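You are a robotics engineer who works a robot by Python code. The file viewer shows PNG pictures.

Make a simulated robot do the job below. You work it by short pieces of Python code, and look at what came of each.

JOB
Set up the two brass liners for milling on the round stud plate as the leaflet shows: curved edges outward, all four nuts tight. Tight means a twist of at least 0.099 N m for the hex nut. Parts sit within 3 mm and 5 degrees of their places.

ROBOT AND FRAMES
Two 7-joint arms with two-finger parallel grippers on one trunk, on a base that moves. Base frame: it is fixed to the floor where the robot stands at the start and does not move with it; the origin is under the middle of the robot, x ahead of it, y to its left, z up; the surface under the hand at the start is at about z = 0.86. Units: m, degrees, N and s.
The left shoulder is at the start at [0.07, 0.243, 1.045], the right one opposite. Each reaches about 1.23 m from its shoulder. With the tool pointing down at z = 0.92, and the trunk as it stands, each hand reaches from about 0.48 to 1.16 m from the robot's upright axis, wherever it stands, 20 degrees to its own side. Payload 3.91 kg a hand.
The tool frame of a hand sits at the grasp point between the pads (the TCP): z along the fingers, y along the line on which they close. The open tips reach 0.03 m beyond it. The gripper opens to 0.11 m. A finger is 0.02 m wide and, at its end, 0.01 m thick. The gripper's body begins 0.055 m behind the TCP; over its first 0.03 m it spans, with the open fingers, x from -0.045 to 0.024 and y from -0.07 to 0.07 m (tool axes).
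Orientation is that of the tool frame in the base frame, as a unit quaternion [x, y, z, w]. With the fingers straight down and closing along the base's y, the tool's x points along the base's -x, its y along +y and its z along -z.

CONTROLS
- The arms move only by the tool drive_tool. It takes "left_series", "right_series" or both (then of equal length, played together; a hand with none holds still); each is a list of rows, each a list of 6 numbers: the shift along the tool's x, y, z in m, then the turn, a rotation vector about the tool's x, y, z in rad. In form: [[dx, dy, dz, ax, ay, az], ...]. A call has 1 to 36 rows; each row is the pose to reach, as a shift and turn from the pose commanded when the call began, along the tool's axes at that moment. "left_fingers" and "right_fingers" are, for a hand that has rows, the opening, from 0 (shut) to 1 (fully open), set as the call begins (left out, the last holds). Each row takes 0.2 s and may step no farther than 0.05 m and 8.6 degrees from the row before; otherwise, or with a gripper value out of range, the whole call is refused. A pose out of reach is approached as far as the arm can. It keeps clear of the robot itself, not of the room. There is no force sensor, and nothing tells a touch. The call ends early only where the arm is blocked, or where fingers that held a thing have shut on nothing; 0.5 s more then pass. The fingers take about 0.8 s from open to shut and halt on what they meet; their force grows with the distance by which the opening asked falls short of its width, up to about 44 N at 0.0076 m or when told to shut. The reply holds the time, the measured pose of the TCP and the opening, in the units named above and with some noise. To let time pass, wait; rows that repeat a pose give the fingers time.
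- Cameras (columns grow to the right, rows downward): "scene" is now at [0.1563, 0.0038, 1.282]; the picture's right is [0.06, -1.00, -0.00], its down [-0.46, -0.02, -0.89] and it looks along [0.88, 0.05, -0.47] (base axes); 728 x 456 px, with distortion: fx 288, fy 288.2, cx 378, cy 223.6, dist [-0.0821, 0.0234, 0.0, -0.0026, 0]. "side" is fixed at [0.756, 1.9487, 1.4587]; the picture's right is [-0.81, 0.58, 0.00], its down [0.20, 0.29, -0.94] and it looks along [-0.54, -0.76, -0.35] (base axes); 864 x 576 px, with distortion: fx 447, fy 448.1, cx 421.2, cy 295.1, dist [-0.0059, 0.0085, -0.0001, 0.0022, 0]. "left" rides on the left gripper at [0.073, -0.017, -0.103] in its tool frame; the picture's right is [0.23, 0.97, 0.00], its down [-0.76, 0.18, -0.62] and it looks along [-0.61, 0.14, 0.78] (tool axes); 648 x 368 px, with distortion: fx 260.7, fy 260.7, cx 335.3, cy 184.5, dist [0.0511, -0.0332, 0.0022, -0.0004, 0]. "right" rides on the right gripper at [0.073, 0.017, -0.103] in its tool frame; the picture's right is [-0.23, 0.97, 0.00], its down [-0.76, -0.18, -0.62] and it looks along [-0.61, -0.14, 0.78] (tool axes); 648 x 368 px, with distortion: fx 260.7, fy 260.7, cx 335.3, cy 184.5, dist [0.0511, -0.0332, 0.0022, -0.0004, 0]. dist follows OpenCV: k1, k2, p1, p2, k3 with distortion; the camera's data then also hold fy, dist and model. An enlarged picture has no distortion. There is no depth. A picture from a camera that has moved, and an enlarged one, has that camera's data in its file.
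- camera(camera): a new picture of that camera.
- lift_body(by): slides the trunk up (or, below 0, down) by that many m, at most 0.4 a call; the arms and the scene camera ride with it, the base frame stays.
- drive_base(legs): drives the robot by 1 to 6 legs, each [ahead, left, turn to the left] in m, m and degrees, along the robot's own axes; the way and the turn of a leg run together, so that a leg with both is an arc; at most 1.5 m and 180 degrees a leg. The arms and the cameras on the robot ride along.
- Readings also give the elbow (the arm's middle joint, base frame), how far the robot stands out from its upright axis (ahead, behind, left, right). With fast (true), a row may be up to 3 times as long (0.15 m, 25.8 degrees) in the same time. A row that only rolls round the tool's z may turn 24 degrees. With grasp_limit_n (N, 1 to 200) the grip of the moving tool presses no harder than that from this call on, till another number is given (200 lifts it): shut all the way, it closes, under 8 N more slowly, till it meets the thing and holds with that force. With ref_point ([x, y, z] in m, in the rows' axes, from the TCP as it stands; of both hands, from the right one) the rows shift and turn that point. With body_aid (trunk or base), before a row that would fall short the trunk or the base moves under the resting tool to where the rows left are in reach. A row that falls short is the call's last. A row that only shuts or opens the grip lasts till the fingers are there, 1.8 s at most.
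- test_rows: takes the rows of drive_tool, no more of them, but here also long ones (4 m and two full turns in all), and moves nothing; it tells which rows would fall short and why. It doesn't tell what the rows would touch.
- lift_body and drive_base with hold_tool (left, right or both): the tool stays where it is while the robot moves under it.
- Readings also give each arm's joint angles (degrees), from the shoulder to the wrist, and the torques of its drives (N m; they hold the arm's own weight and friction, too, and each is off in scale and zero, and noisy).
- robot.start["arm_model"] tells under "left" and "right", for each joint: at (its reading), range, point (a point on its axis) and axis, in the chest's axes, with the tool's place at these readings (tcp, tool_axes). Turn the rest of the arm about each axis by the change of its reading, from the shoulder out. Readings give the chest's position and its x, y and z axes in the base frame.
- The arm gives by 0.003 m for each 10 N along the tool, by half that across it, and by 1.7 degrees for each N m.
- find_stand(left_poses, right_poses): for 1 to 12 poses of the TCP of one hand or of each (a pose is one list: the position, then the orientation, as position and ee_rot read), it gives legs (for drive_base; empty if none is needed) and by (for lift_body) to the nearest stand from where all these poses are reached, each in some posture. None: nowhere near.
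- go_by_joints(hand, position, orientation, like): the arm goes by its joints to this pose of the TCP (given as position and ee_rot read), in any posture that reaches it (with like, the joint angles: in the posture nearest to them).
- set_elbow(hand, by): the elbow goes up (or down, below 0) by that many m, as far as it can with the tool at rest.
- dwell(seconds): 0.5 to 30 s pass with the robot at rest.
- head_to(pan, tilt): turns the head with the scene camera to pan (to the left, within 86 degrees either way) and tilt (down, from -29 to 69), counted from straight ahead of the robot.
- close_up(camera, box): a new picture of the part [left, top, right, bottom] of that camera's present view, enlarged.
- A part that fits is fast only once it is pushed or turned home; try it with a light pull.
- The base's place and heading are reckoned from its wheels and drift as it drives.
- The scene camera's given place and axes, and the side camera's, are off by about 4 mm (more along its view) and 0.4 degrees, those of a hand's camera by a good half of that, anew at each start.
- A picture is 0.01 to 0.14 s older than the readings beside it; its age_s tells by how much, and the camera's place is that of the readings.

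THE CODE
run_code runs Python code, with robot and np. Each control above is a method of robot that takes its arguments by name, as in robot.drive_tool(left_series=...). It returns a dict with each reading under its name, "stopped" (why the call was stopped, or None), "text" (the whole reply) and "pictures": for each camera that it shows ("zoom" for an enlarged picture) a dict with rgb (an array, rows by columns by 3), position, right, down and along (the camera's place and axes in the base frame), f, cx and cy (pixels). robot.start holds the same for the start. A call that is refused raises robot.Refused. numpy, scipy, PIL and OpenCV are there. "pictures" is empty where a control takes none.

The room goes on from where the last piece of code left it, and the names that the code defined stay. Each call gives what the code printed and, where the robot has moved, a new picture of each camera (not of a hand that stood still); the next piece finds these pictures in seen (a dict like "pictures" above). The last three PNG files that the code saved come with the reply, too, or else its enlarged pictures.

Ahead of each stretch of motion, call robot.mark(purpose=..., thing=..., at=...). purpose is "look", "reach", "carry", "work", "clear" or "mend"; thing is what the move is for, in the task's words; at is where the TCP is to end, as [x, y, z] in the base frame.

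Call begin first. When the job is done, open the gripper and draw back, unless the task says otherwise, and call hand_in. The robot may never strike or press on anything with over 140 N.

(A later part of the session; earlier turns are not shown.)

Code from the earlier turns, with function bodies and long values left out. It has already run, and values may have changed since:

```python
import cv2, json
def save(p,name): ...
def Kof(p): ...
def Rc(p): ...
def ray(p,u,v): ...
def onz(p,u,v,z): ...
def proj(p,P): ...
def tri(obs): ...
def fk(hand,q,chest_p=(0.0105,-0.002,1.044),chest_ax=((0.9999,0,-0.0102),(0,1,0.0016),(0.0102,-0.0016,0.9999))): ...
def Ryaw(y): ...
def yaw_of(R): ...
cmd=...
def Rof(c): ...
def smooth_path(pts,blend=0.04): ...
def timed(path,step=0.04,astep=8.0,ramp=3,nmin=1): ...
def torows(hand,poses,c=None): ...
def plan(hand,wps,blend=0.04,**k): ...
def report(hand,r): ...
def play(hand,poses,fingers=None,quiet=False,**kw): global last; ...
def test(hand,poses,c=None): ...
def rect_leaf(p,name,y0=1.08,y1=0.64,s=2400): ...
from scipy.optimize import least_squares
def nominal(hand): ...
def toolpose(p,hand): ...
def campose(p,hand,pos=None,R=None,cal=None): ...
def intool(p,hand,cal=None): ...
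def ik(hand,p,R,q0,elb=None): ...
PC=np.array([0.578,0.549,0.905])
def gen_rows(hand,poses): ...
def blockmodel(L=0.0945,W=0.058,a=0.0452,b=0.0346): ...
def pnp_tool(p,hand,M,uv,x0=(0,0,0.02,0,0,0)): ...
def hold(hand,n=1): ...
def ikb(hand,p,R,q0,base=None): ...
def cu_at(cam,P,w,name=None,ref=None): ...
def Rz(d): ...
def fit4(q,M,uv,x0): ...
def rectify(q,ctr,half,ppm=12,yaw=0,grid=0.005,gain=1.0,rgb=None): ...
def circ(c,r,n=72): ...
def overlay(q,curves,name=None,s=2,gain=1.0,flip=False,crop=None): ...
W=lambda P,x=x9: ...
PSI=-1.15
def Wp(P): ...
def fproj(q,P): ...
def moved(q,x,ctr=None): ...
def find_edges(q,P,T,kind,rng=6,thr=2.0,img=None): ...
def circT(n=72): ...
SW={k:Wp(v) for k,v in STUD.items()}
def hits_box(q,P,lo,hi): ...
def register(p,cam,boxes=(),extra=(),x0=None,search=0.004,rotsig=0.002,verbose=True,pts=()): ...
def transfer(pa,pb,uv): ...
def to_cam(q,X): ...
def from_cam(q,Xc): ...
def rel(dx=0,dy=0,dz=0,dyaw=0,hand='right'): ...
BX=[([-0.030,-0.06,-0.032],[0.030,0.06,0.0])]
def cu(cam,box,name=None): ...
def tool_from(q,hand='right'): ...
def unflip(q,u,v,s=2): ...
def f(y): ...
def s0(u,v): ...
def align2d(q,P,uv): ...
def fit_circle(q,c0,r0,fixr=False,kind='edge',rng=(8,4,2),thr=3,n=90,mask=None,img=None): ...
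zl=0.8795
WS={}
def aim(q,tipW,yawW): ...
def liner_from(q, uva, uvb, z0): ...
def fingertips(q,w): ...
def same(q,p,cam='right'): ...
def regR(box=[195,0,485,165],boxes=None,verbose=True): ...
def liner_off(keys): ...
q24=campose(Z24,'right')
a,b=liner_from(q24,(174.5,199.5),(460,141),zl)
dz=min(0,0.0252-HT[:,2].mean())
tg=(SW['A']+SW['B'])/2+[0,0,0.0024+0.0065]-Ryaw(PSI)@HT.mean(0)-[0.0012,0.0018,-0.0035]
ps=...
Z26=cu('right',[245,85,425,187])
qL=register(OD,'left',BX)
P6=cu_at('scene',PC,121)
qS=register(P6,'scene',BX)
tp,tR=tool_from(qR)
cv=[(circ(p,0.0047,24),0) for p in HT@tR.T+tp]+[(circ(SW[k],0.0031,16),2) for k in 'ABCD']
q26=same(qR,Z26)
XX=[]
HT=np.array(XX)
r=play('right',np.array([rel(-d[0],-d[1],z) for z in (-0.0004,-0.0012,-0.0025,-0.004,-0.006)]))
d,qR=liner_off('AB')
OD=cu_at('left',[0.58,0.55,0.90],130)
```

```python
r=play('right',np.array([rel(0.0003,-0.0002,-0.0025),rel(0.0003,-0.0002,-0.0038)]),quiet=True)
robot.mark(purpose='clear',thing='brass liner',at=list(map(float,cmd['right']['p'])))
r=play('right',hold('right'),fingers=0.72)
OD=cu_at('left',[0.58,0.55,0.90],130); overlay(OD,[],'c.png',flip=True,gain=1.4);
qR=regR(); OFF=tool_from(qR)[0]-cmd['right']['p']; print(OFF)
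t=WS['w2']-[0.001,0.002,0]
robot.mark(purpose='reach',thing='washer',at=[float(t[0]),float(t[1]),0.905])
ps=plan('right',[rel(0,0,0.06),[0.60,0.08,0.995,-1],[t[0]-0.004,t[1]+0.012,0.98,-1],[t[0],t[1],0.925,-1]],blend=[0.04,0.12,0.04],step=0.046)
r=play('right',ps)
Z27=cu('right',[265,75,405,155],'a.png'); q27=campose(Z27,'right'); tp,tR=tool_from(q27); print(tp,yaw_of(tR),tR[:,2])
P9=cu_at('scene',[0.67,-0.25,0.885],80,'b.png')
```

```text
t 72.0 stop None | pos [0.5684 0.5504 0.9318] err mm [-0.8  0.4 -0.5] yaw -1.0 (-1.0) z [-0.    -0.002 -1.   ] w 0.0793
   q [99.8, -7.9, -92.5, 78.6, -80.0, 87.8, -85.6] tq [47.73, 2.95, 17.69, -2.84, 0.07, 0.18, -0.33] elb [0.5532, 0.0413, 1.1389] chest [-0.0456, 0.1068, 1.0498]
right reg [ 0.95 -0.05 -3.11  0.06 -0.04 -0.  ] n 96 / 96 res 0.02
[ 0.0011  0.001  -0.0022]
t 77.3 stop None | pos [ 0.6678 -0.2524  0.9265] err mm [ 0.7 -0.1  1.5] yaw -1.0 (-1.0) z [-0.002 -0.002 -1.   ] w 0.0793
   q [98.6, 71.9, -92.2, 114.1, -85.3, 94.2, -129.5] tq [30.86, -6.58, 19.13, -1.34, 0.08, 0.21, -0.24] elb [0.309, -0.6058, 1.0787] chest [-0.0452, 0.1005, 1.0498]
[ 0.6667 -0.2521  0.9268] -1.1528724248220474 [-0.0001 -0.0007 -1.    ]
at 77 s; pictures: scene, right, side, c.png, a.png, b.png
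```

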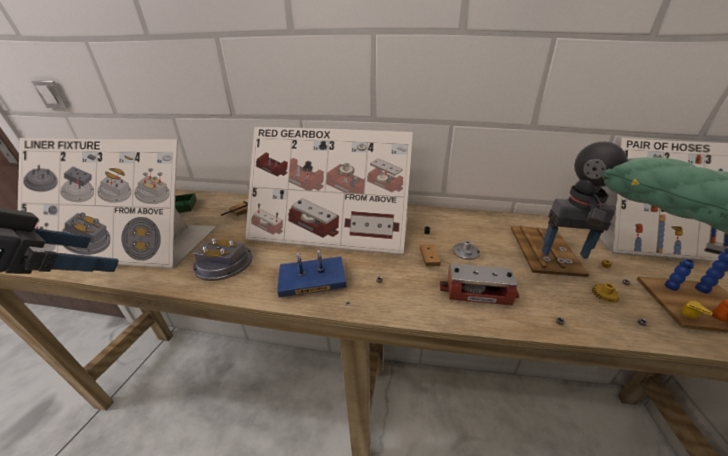

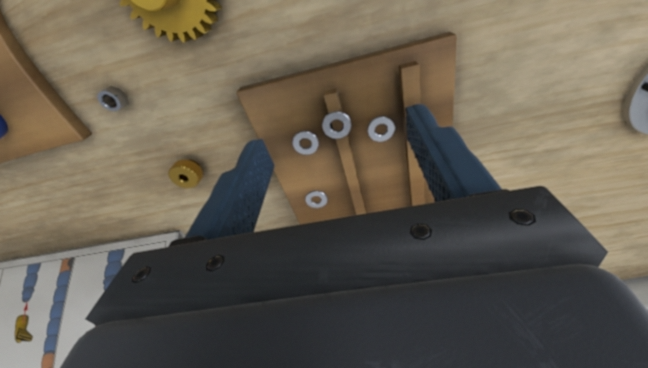

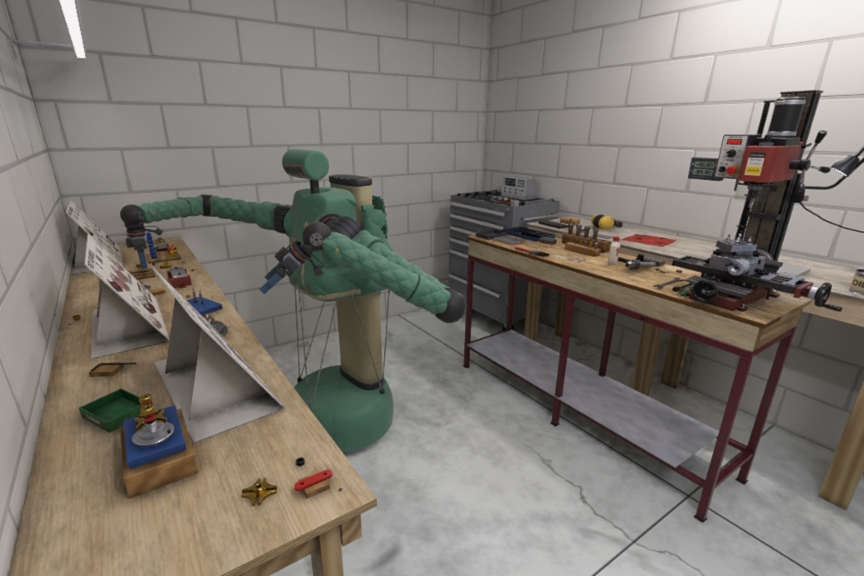

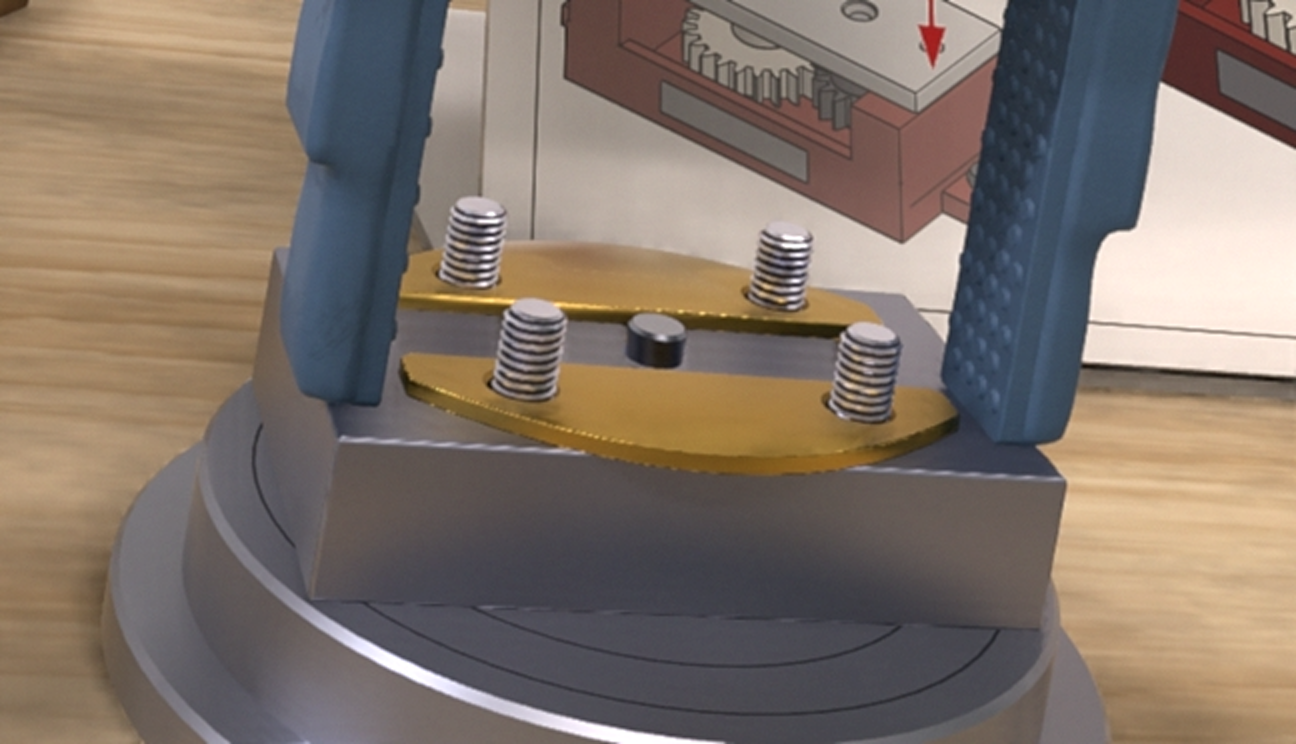

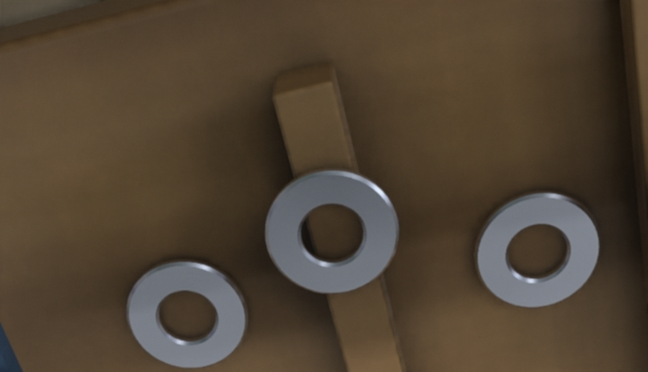

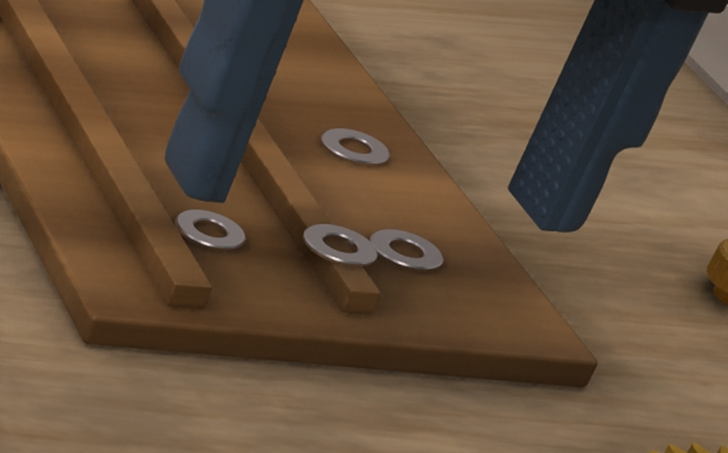

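```python
ft=fingertips(q27,0.0793); q9=align2d(P9,ft[:3],[(225,201),(542,231),(508,188)])
def chroma(q):
    im=q['rgb'].astype(float); return (im[...,2]-im[...,0])/(im[...,2]+im[...,0]+10)*200
def sil(q,c,r,th,n=120):
    P=circ(c,r,n); d=q['position']-np.array(c); near=((P-c)[:,:2]@d[:2])>0; P[near,2]-=th; return P
def fit_washer(q,c0,r=0.0087,th=0.001,free='xyz',mask=None,n=120,rngs=(8,4,2),img=None):
    x=np.r_[c0,r,th]; idx=[i for i,k in enumerate('xyzrt') if k in free]; im=chroma(q) if img is None else img
    for g in rngs:
        uv,nn,ok=find_edges(q,sil(q,x[:3],x[3],x[4],n),circT(n),'edge',g,3,im)
        if mask is not None: ok&=mask
        def f(y):
            z=x.copy(); z[idx]=y; return ((fproj(q,sil(q,z[:3],z[3],z[4],n))-uv)*nn).sum(1)[ok]
        s=least_squares(f,x[idx],x_scale=1e-3,loss='soft_l1',f_scale=0.4); x[idx]=s.x
    return x,round(float(np.abs(s.fun).mean()),2),int(ok.sum())
for n,a_,b_ in [('w1',(537.5,253.5),(211,229)),('w2',(331.5,235),(341,244)),('w3',(187,317),(406,248.5))]:
    X,e=tri([(q27,*a_),(q9,*b_)]); print(n,X,e,WS[n]); print('   ',fit_washer(q27,X,free='xyrt')[0]*1e3)
```

```text
align [-17.0245  -2.9023] [ 3.2 -2.6 -2.4  1.2 -0.7  1.4]
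w1 [ 0.6806 -0.2243  0.8722] [array([-1.3, -1. ]), array([-0.5, -0.5])] [ 0.682  -0.2236  0.8705]
    [ 680.7927 -224.0439  872.1574    8.7243    1.4504]
w2 [ 0.667  -0.2512  0.8797] [array([-0.6, -0.3]), array([-0.2, -0.1])] [ 0.6681 -0.2503  0.8785]
    [ 666.7433 -251.0569  879.6761    9.1335   -0.3154]
w3 [ 0.6786 -0.2762  0.8714] [array([0.6, 0.3]), array([0.6, 0.3])] [ 0.6795 -0.2757  0.8705]
    [ 678.38   -276.344   871.4322    8.9588    0.5935]
at 77 s; pictures: none, as the robot has not moved
```

```python
Z28=cu('right',[289,98,397,159]); q28=campose(Z28,'right')
cv=[]
for n,X in [('w1',[0.6806,-0.2243,0.8718]),('w2',[0.667,-0.2512,0.8797]),('w3',[0.6786,-0.2762,0.8717])]:
    o=fit_washer(q28,np.array(X),free='xyrt',img=q28['rgb'].astype(float)); print(n,o[0]*1e3,o[1:]); cv.append(sil(q28,o[0][:3],o[0][3],o[0][4],40))
    print('   hole',fit_circle(q28,o[0][:3]-[0,0,0.0005],0.0042))
overlay(q28,cv,'a.png',s=3,gain=1.6,crop=[0,50,450,368]);
```

```text
w1 [ 681.0099 -224.049   871.8       8.6231    1.4896] (0.33, 107)
   hole (array([ 0.6813, -0.224 ,  0.8713]), np.float64(0.0046716170832473754), 0.07, 56)
w2 [ 666.7586 -251.0561  879.7       9.036    -0.392 ] (0.3, 118)
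   hole (array([ 0.667 , -0.2511,  0.8792]), np.float64(0.004342962732534863), 0.57, 89)
w3 [ 678.4919 -276.3077  871.7       8.6636    1.2771] (0.35, 106)
   hole (array([ 0.6784, -0.2763,  0.8712]), np.float64(0.004333681751513361), 0.47, 85)
at 77 s; pictures: a.png
```

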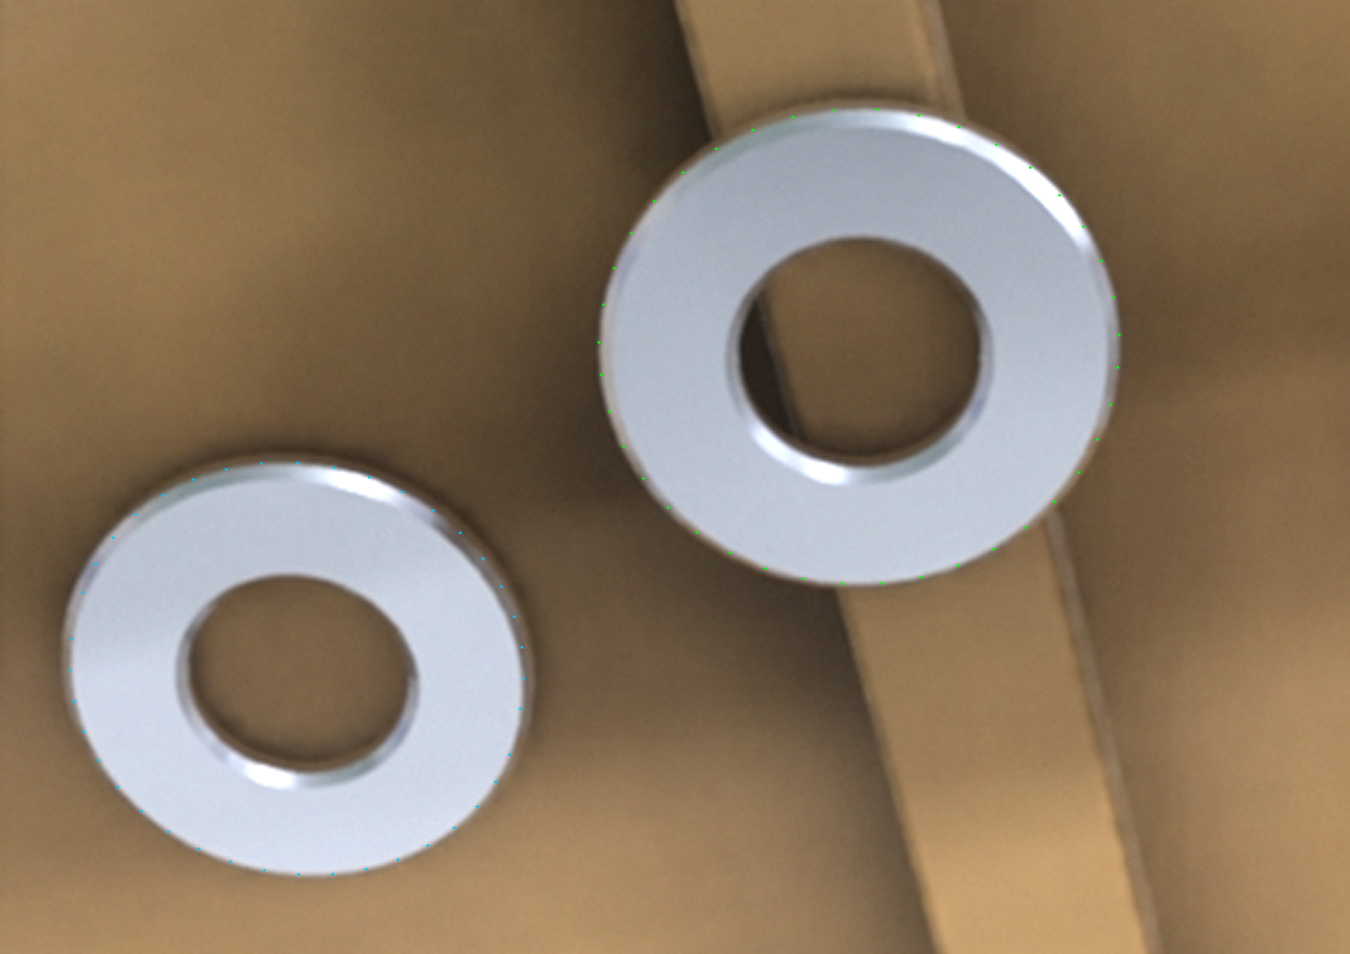

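```python
def soft(wps,step=0.012,blend=0.006,tail=(0.0018,0.0005)):
    """path whose last rows are short, so that the arm settles on the aim"""
    c=cmd['right']; wps=[np.array(w,float) for w in wps]; prev=wps[-2] if len(wps)>1 else np.r_[c['p'],c['yaw']]
    u=(prev-wps[-1])*[1,1,1,0]; u/=np.linalg.norm(u)
    ps=plan('right',wps[:-1]+[wps[-1]+u*tail[0]],blend=blend,step=step,ramp=3 if step>0.02 else 2)
    return np.r_[ps,[wps[-1]+u*t for t in list(tail[1:])+[0]]]
def ring_centre(q,c0,search=0.004,mask=None,ro=0.0087,ri=0.0044):
    """centre of a washer's bright face in the plane z=c0[2]"""
    ppm=10; im=rectify(q,c0,0.011+search,ppm).astype(np.float32); g=im[...,2]-0.4*im[...,0]
    yy,xx=np.mgrid[-110:110,-110:110]/ppm*1e-3; rr=np.hypot(xx,yy)
    T=(np.exp(-((rr-ro+0.0005)/0.0005)**2)-np.exp(-((rr-ro-0.0005)/0.0005)**2)*(ro-0.0005)/(ro+0.0005)+np.exp(-((rr-ri-0.0005)/0.0005)**2)*(ri-0.0005)/(ri+0.0005)-np.exp(-((rr-ri+0.0005)/0.0005)**2)).astype(np.float32)
    s=cv2.matchTemplate(np.minimum(g,np.percentile(g,85)),T,cv2.TM_CCORR); v,u=np.unravel_index(s.argmax(),s.shape); n=(s.shape[0]-1)/2
    return np.array(c0)+np.array([n-v,n-u,0])/ppm*1e-3
X=ring_centre(q28,[0.667,-0.2512,0.8797]); print(X)
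g=aim(q28,X+[0,0,-0.003],-1.15)
r=play('right',soft([g+[0,0,0.008,0],g],step=0.008),fingers=0.24)
def look_washer(X0_,w,name=True):
    z=cu('right',[281,115,389,176]); q=campose(z,'right'); tp,tR=tool_from(q); X=ring_centre(q,X0_)
    print('tool',tp,'washer',X,'in tool mm',tR.T@(X-tp)*1e3)
    overlay(q,[circ(X,0.0087,36),(fingertips(q,w),1)],'a.png',gain=1.6)
    ph=cu_at('scene',X+[0,0,0.005],60); overlay(ph,[circ(X,0.0087,36),(fingertips(q,w),1)],'b.png',gain=1.5,crop=[100,60,630,400])
    return q,ph,X
qa,ph,X=look_washer(X,r['right_width'])
```

```text
[ 0.6668 -0.251   0.8797]
t 79.0 stop None | pos [ 0.6667 -0.2498  0.9051] err mm [-0.5  1.3  0.2] yaw -1.0 (-1.0) z [-0.0001 -0.006  -1.    ] w 0.0443
   q [96.9, 71.9, -92.6, 114.6, -86.8, 92.6, -129.1] tq [30.5, -5.0, 19.46, -1.06, 0.04, 0.2, -0.24] elb [0.3107, -0.6088, 1.0732] chest [-0.0452, 0.1006, 1.0498]
tool [ 0.6684 -0.2505  0.9063] washer [ 0.6687 -0.2519  0.8797] in tool mm [-0.3056 -1.3028 26.5687]
at 79 s; pictures: scene, right, side, a.png, b.png
```

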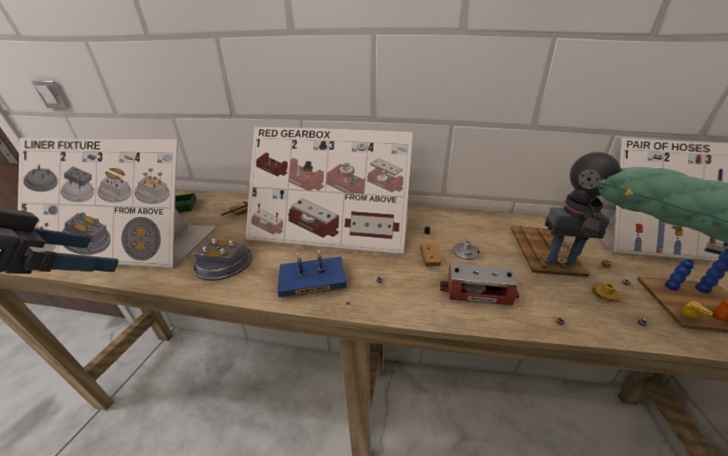

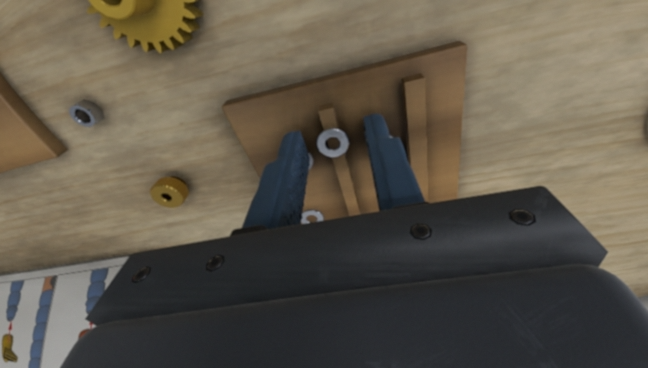

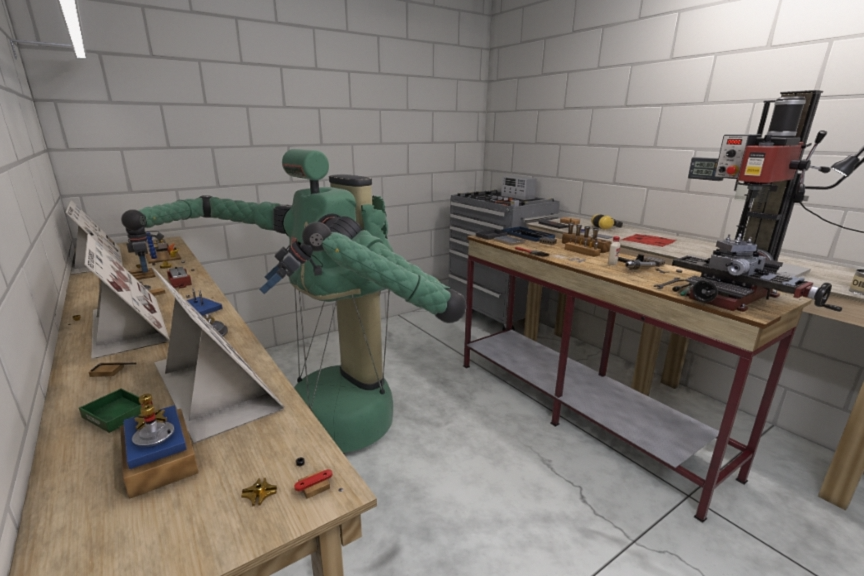

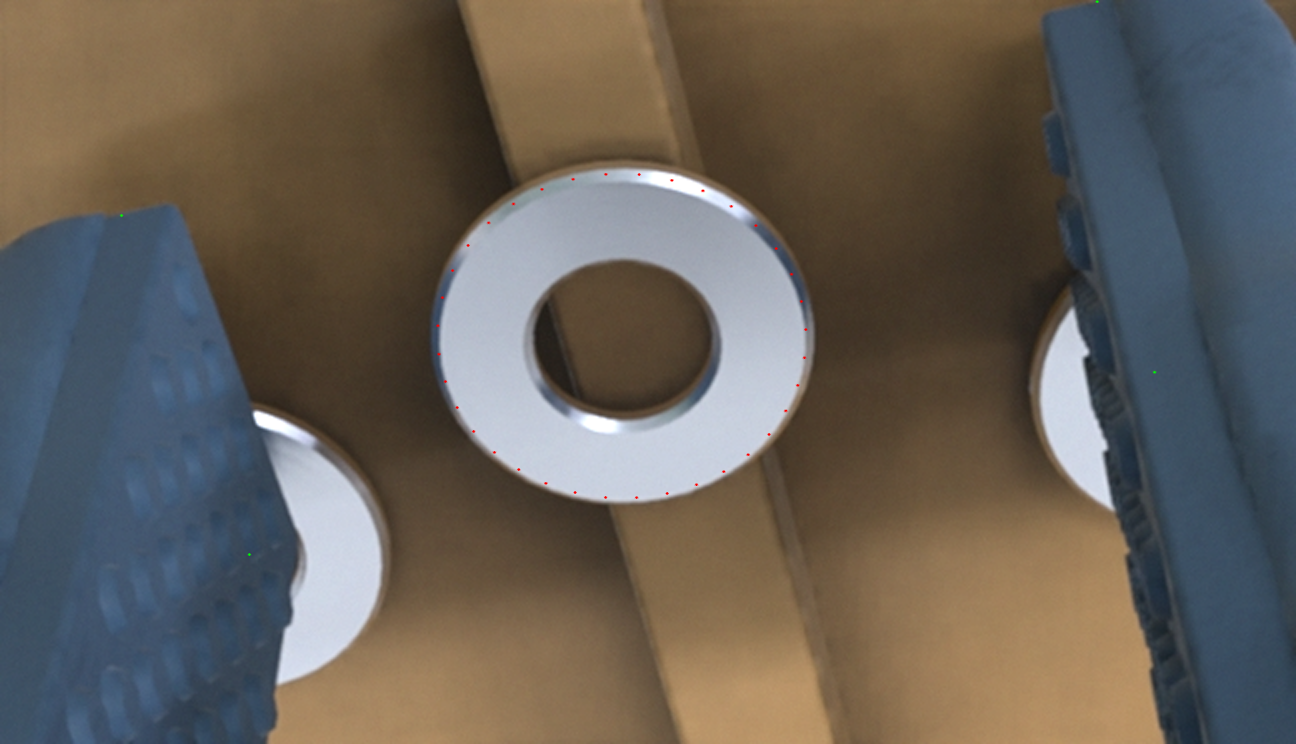

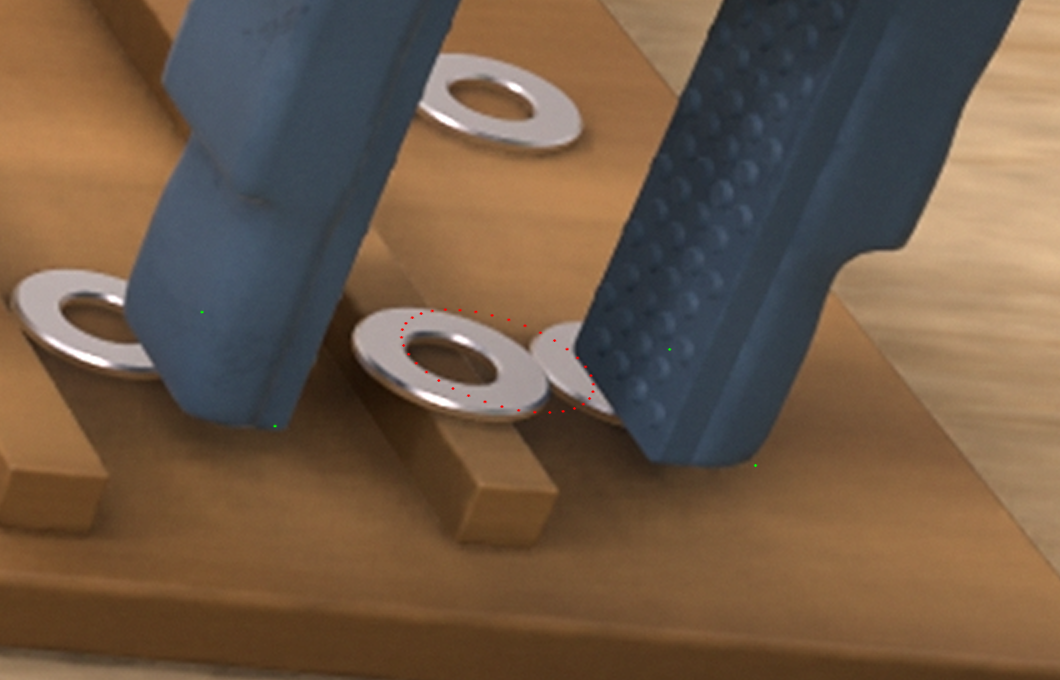

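```python
r=play('right',hold('right'),fingers=0.0,grasp_limit_n=15)
qa,ph,X=look_washer(X,r['right_width'])
assert 0.0165<r['right_width']<0.0185
def carry_to(k,wt,yaw,hover=0.008,thing='washer',off=(0.0012,0.0016,-0.0028),lift=0.08):
    tg=SW[k]+[0,0,hover]-Ryaw(yaw)@wt-np.array(off); c=cmd['right']
    robot.mark(purpose='carry',thing=thing,at=list(map(float,tg-[0,0,hover+0.006])))
    up=[c['p'][0]-0.002,c['p'][1]+0.003,0.985,c['yaw']]
    mid=[[0.60,0.08,0.995,(c['yaw']+yaw)/2]] if c['p'][1]<0 else []
    ps=soft([up]+mid+[[tg[0],tg[1],0.99,yaw],list(tg)+[yaw]],blend=[0.04]+[0.12]*len(mid)+[0.03],step=0.046,tail=(0.003,0.0007))
    t=robot.test_rows(right_series=torows('right',ps)); assert 'every row' in t['text'],t['text']
    return play('right',ps)
tp,tR=tool_from(qa); WT=tR.T@(X-tp)
r=carry_to('C',WT,-1.0,hover=0.007)
def plate_views(k):
    qR=regR(); qz=same(qR,cu('right',[281,115,389,176]))
    qL=register(cu_at('left',[0.575,0.55,0.90],130),'left',BX); qS=register(cu_at('scene',PC,121),'scene',BX)
    return qR,qz,qL,qS
def crop_at(q,P,h): u,v=fproj(q,P)[0]; return [u-h*1.3,v-h,u+h*1.3,v+h]
def show3(k,qz,qL,qS,cv,ctr=None):
    ctr=SW[k] if ctr is None else ctr
    overlay(qz,cv,'a.png',gain=1.5)
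    overlay(qL,cv,'b.png',flip=True,gain=1.4,s=4,crop=crop_at(qL,ctr,85)); overlay(qS,cv,'c.png',gain=1.5,s=5,crop=crop_at(qS,ctr,65))
qR,qz,qL,qS=plate_views('C'); tp,tR=tool_from(qR); X=ring_centre(qz,tp+tR@WT,0.002); print((X-SW['C'])*1e3,tR.T@(X-tp)*1e3)
show3('C',qz,qL,qS,[circ(X,0.0087,36),(circ(X,0.0046,20),0),(circ(SW['C'],0.0031,16),2)])
```

```text
t 80.9 stop None | pos [ 0.6675 -0.2498  0.9054] err mm [0.3 1.3 0.5] yaw -1.0 (-1.0) z [ 0.0039 -0.006  -1.    ] w 0.0169
   q [96.9, 71.9, -92.5, 114.6, -86.9, 92.7, -129.1] tq [30.09, -4.98, 18.7, -1.7, 0.12, 0.27, -0.27] elb [0.3129, -0.6088, 1.0745] chest [-0.0453, 0.1006, 1.0498]
tool [ 0.6692 -0.2498  0.9064] washer [ 0.6688 -0.2499  0.8797] in tool mm [ 0.5287  0.096  26.7334]
t 86.8 stop None | pos [0.5981 0.5713 0.9478] err mm [-0.3  0.8 -0.4] yaw -1.0 (-1.0) z [-0.0041 -0.008  -1.    ] w 0.0169
   q [100.1, -10.6, -91.8, 71.4, -79.5, 89.6, -90.0] tq [49.4, 3.74, 18.41, -3.17, 0.07, 0.23, -0.29] elb [0.5455, 0.0689, 1.1434] chest [-0.0436, 0.107, 1.0498]
right reg [ 2.62  0.98 -2.36  0.44 -0.61 -0.  ] n 98 / 107 res 0.04
left reg [-0.43 -0.31  0.31 -0.04  0.01  0.  ] n 96 / 96 res 0.00
scene reg [ 0.22 -0.09 -0.12  0.05  0.03 -0.  ] n 96 / 96 res 0.02
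[-0.6394  0.4933  7.2505] [ 1.0324  0.2863 26.7339]
at 87 s; pictures: scene, right, side, a.png, b.png, c.png
```

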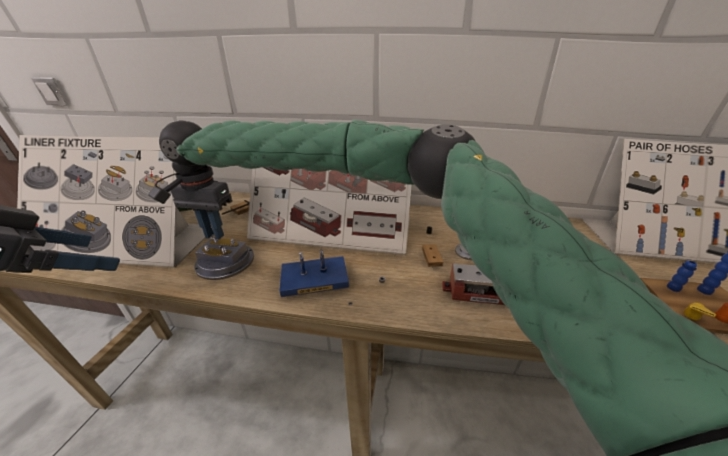

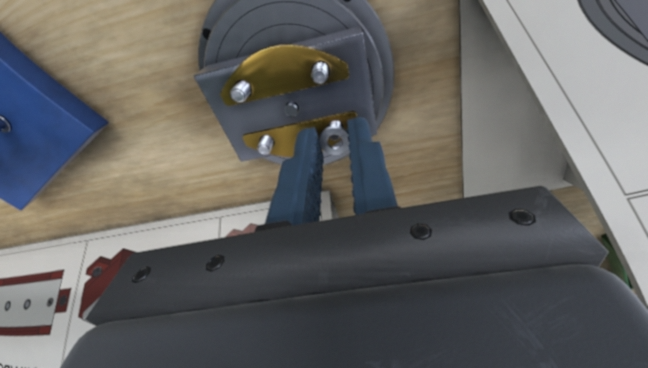

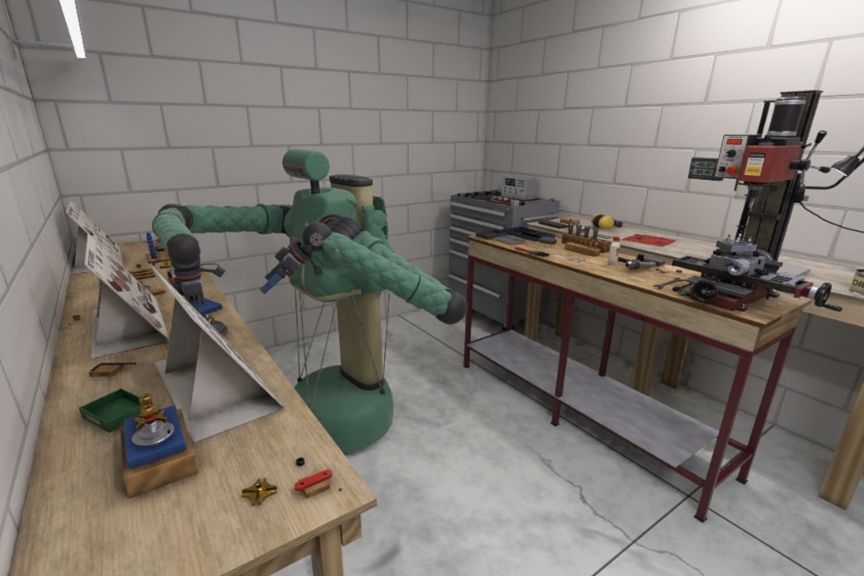

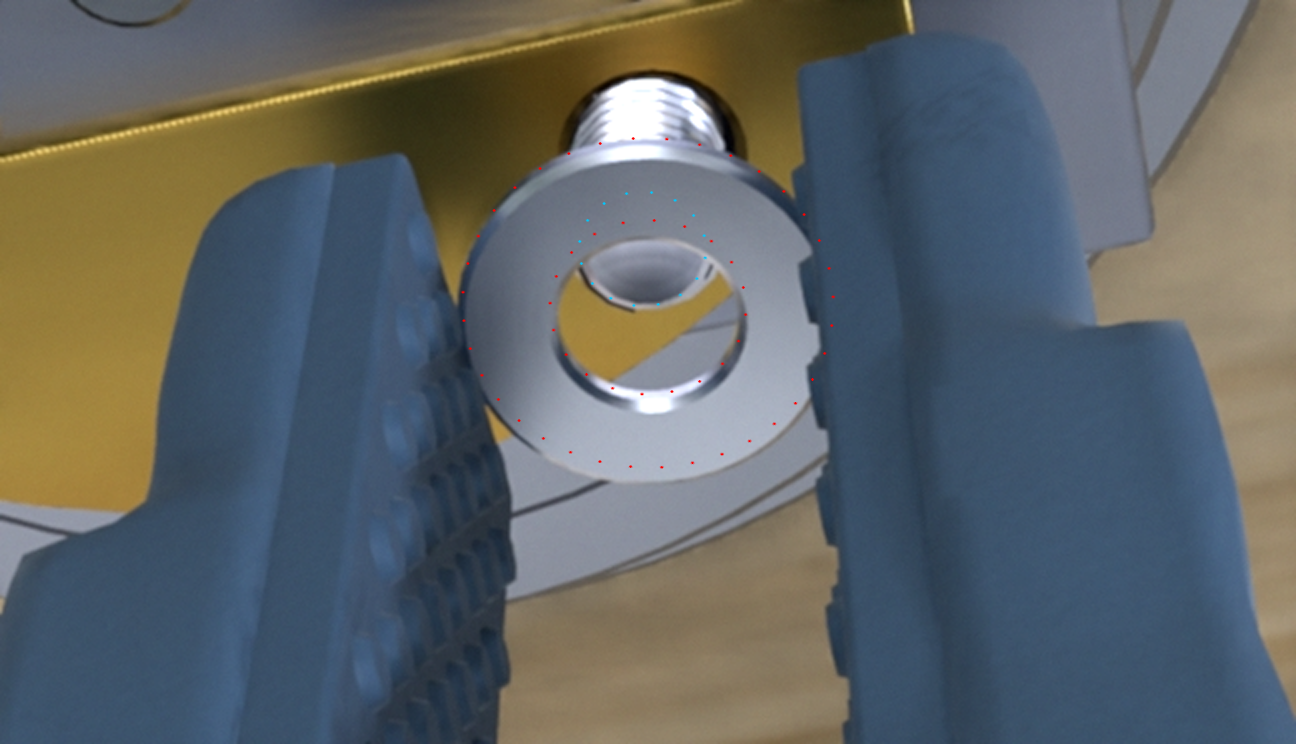

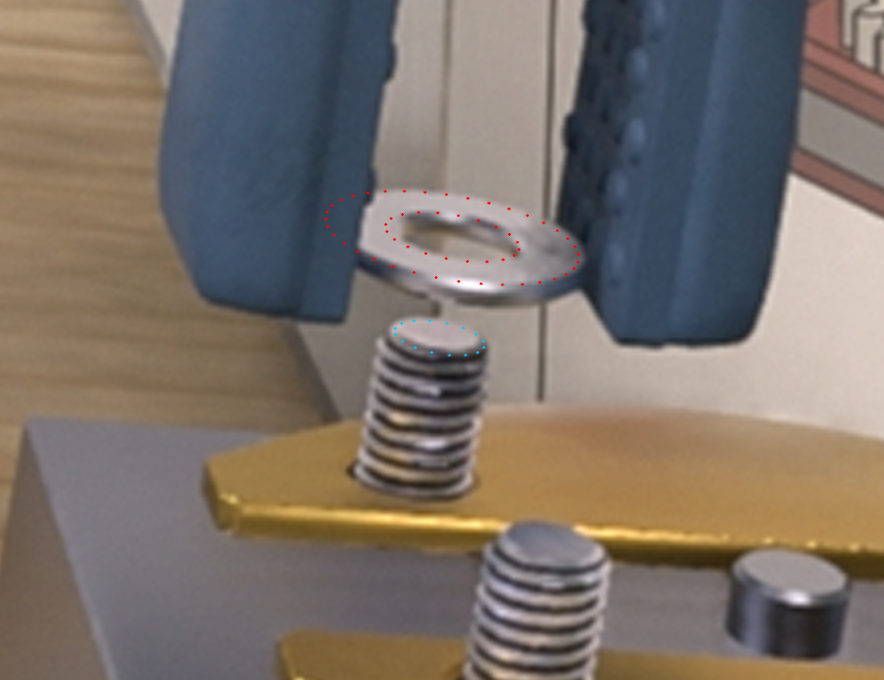

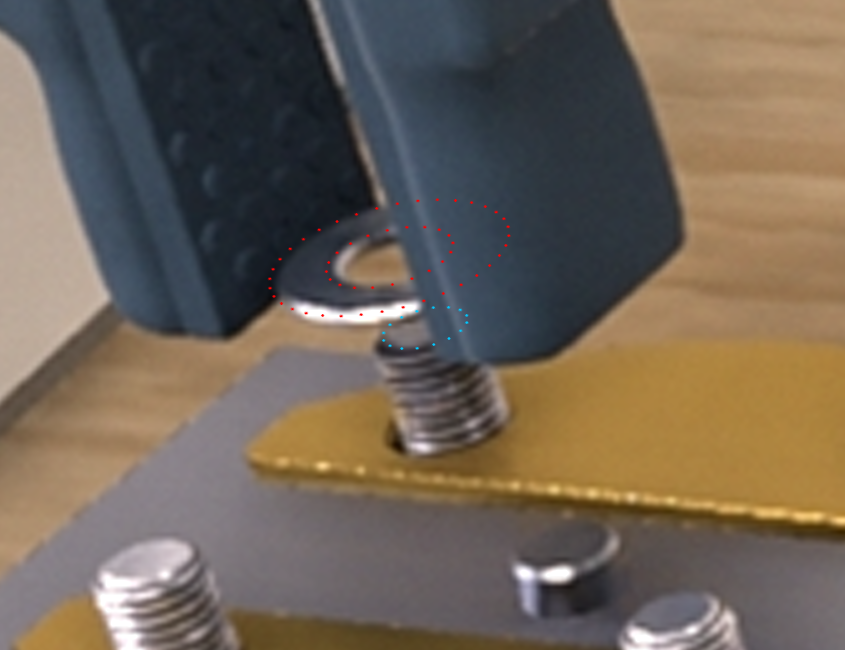

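```python
def px2(u,v,s=2): return ((u+.5)/s-.5,(v+.5)/s-.5)
X2,e=tri([(qz,*px2(650,326)),(qL,*fproj(qL,X)[0])]); WT=tR.T@(X2-tp); print((X2-SW['C'])*1e3,e,WT*1e3)
def held_off(k,wt,verbose=False):
    q=regR(verbose=verbose); tp,tR=tool_from(q); d=tp+tR@wt-SW[k]; print('held - stud mm',np.round(d*1e3,2),'tool z',tR[:,2],'yaw %.1f'%yaw_of(tR),'off',np.round((tp-cmd['right']['p'])*1e3,2)); return d,q
def lower_washer(k,wt):
    d,q=held_off(k,wt)
    zend=-0.0093+(0.03-wt[2])
    zs=[d[2]-0.0015,0.0035,0.002,0.0005,-0.0015,-0.004,zend+0.0007,zend] if zend<-0.005 else [d[2]-0.0015,0.0035,0.002,0.0005,-0.0015,zend+0.0007,zend]
    r=play('right',np.array([rel(-d[0],-d[1],z-d[2]) for z in zs]))
    d,q=held_off(k,wt)
    qR,qz,qL,qS=plate_views(k); show3(k,qz,qL,qS,[circ(SW[k]+d,0.0087,36),(circ(SW[k],0.0031,16),2)])
lower_washer('C',WT)
```

```text
[0.4787 0.2489 6.874 ] [array([-0.8, -0. ]), array([0.3, 0. ])] [-0.0915  0.0658 27.1079]
held - stud mm [0.48 0.26 6.89] tool z [-0.0036 -0.0064 -1.    ] yaw -1.1 off [ 1.16  2.07 -2.54]
t 88.6 stop None | pos [0.5968 0.5723 0.935 ] err mm [-1.1  2.1  0.1] yaw -1.0 (-1.0) z [-0.0041 -0.008  -1.    ] w 0.0169
   q [99.4, -10.6, -92.4, 71.6, -80.0, 89.0, -89.9] tq [48.15, 3.26, 17.55, -3.53, 0.06, 0.28, -0.32] elb [0.5476, 0.0659, 1.1351] chest [-0.0437, 0.107, 1.0499]
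held - stud mm [-0.18 -0.09 -5.55] tool z [-0.0026 -0.0072 -1.    ] yaw -1.1 off [ 0.95  2.   -1.68]
right reg [ 2.13 -0.36 -2.21  0.22  0.   -0.  ] n 96 / 96 res 0.04
left reg [-0.41 -0.34  0.37 -0.03  0.01  0.  ] n 96 / 96 res 0.00
scene reg [ 0.15 -0.31 -0.09  0.08 -0.08 -0.  ] n 95 / 96 res 0.02
at 89 s; pictures: scene, right, side, a.png, b.png, c.png
```

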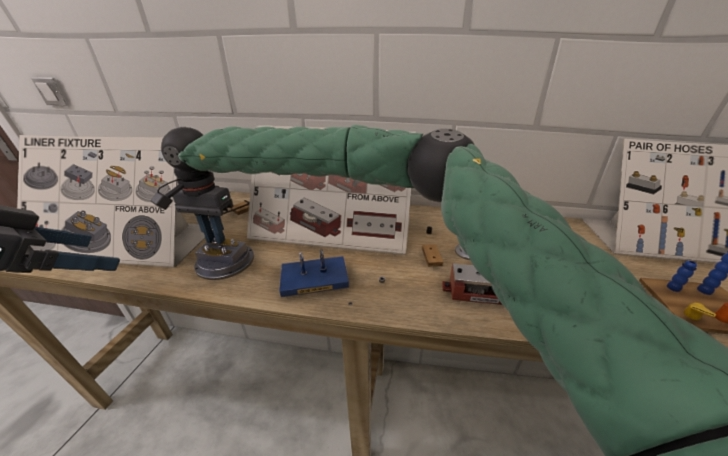

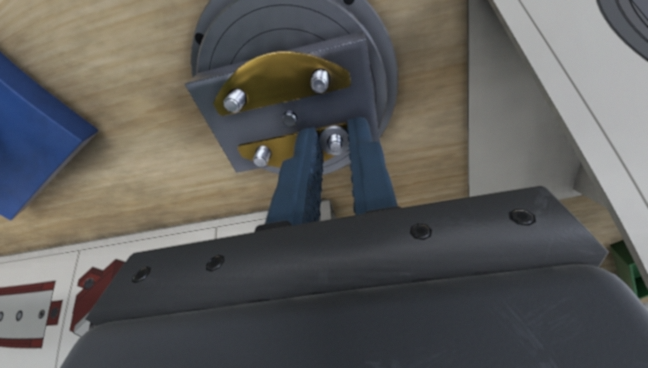

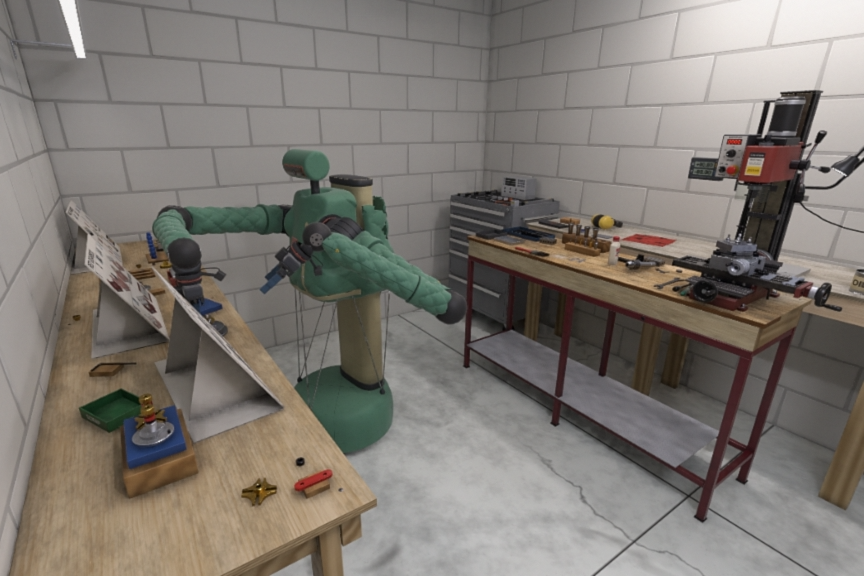

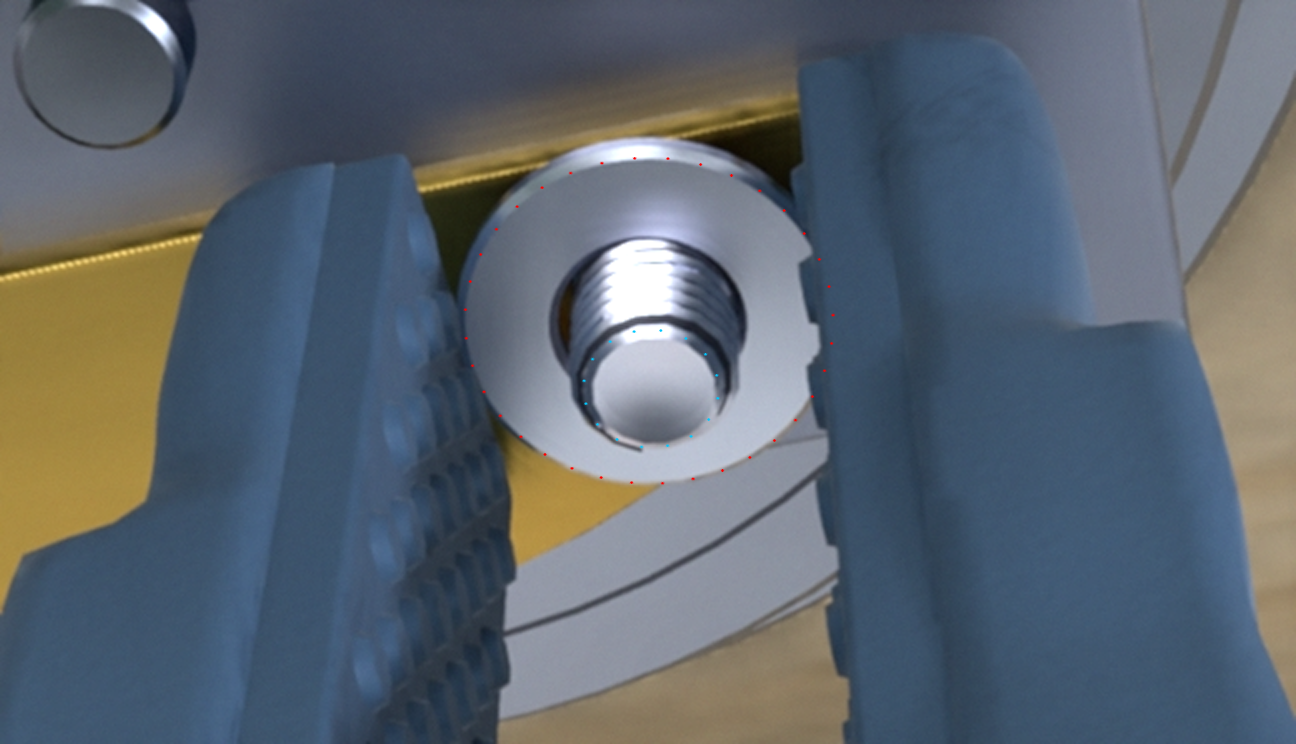

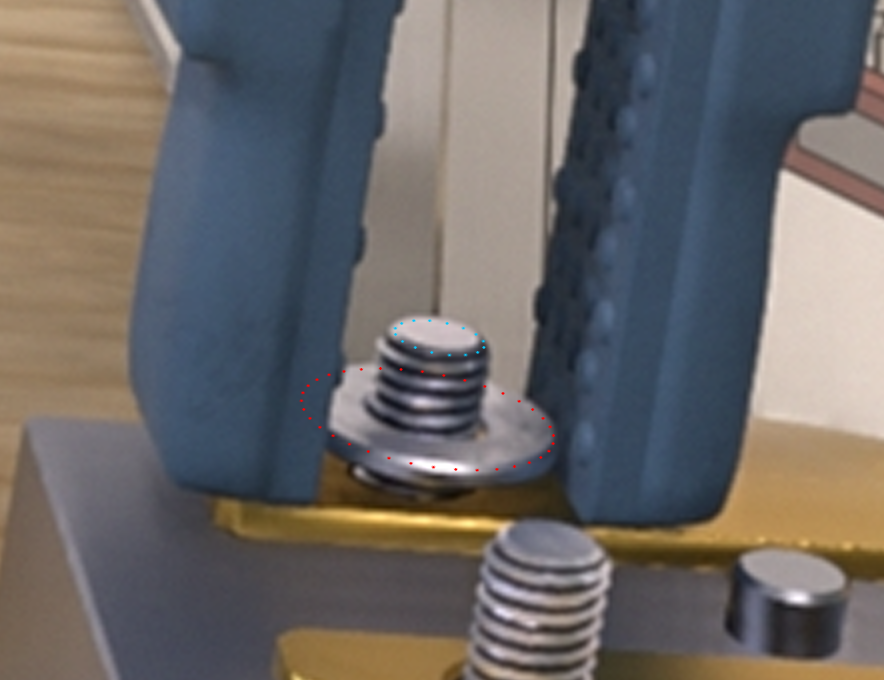

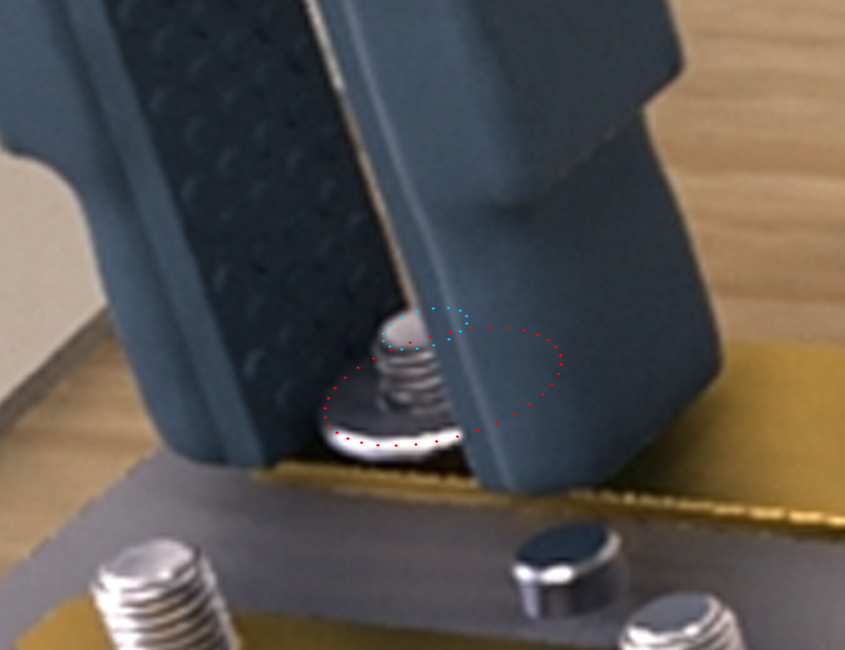

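```python
def release(thing,f,k):
    robot.mark(purpose='clear',thing=thing,at=list(map(float,cmd['right']['p'])))
    r=play('right',hold('right'),fingers=f)
    p=cu_at('left',[0.575,0.55,0.90],108); overlay(p,[],'c.png',flip=True,gain=1.4); return p
def goto_part(thing,t,yaw,z,zgrip,fingers=None,**kw):
    robot.mark(purpose='reach',thing=thing,at=[float(t[0]),float(t[1]),zgrip]); c=cmd['right']
    mid=[[0.60,0.08,0.995,(c['yaw']+yaw)/2]] if t[1]<0 else []
    ps=soft([[c['p'][0],c['p'][1],0.99,c['yaw']]]+mid+[[t[0]-0.002,t[1]+0.006,0.98,yaw],[t[0],t[1],z,yaw]],blend=[0.035]+[0.12]*len(mid)+[0.04],step=0.046,tail=(0.003,0.0007))
    tt=robot.test_rows(right_series=torows('right',ps)); assert 'every row' in tt['text'],tt['text']
    return play('right',ps,fingers=fingers,**kw)
release('washer',0.24,'C')
r=goto_part('washer',WS['w4']-[0.001,0.002,0],-1.0,0.910,0.8975)
def look_washer(X0_,w,box=[281,107,389,168]):
    z=cu('right',box); q=campose(z,'right'); tp,tR=tool_from(q); X=ring_centre(q,X0_)
    print('tool',tp,'washer',X,'in tool mm',tR.T@(X-tp)*1e3)
    overlay(q,[circ(X,0.0087,36),(fingertips(q,w),1)],'a.png',gain=1.6)
    ph=cu_at('scene',X+[0,0,0.005],60); overlay(ph,[circ(X,0.0087,36),(fingertips(q,w),1)],'b.png',gain=1.5,crop=[100,60,630,400])
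    return q,ph,X
qa,ph,X=look_washer(WS['w4']+[0,0,0.0007],r['right_width'])
```

```text
t 89.1 stop None | pos [0.5969 0.5722 0.9349] err mm [-1.  2. -0.] yaw -1.0 (-1.0) z [-0.0041 -0.006  -1.    ] w 0.0259
   q [99.4, -10.6, -92.4, 71.5, -80.0, 89.0, -90.0] tq [47.53, 2.41, 17.26, -3.52, 0.03, 0.13, -0.31] elb [0.5476, 0.0659, 1.1351] chest [-0.0438, 0.1069, 1.0499]
t 95.3 stop None | pos [ 0.7307 -0.2834  0.9115] err mm [0.5 2.1 1.5] yaw -1.0 (-1.0) z [-0.0021 -0.006  -1.    ] w 0.0261
   q [97.3, 69.2, -93.1, 104.6, -86.8, 93.0, -136.4] tq [33.25, -5.06, 19.94, -1.15, -0.03, 0.25, -0.24] elb [0.3306, -0.5948, 1.0744] chest [-0.0442, 0.1016, 1.0489]
tool [ 0.7298 -0.2836  0.9124] washer [ 0.7308 -0.283   0.8712] in tool mm [-1.0205  0.7947 41.168 ]
at 95 s; pictures: scene, right, side, c.png, a.png, b.png
```

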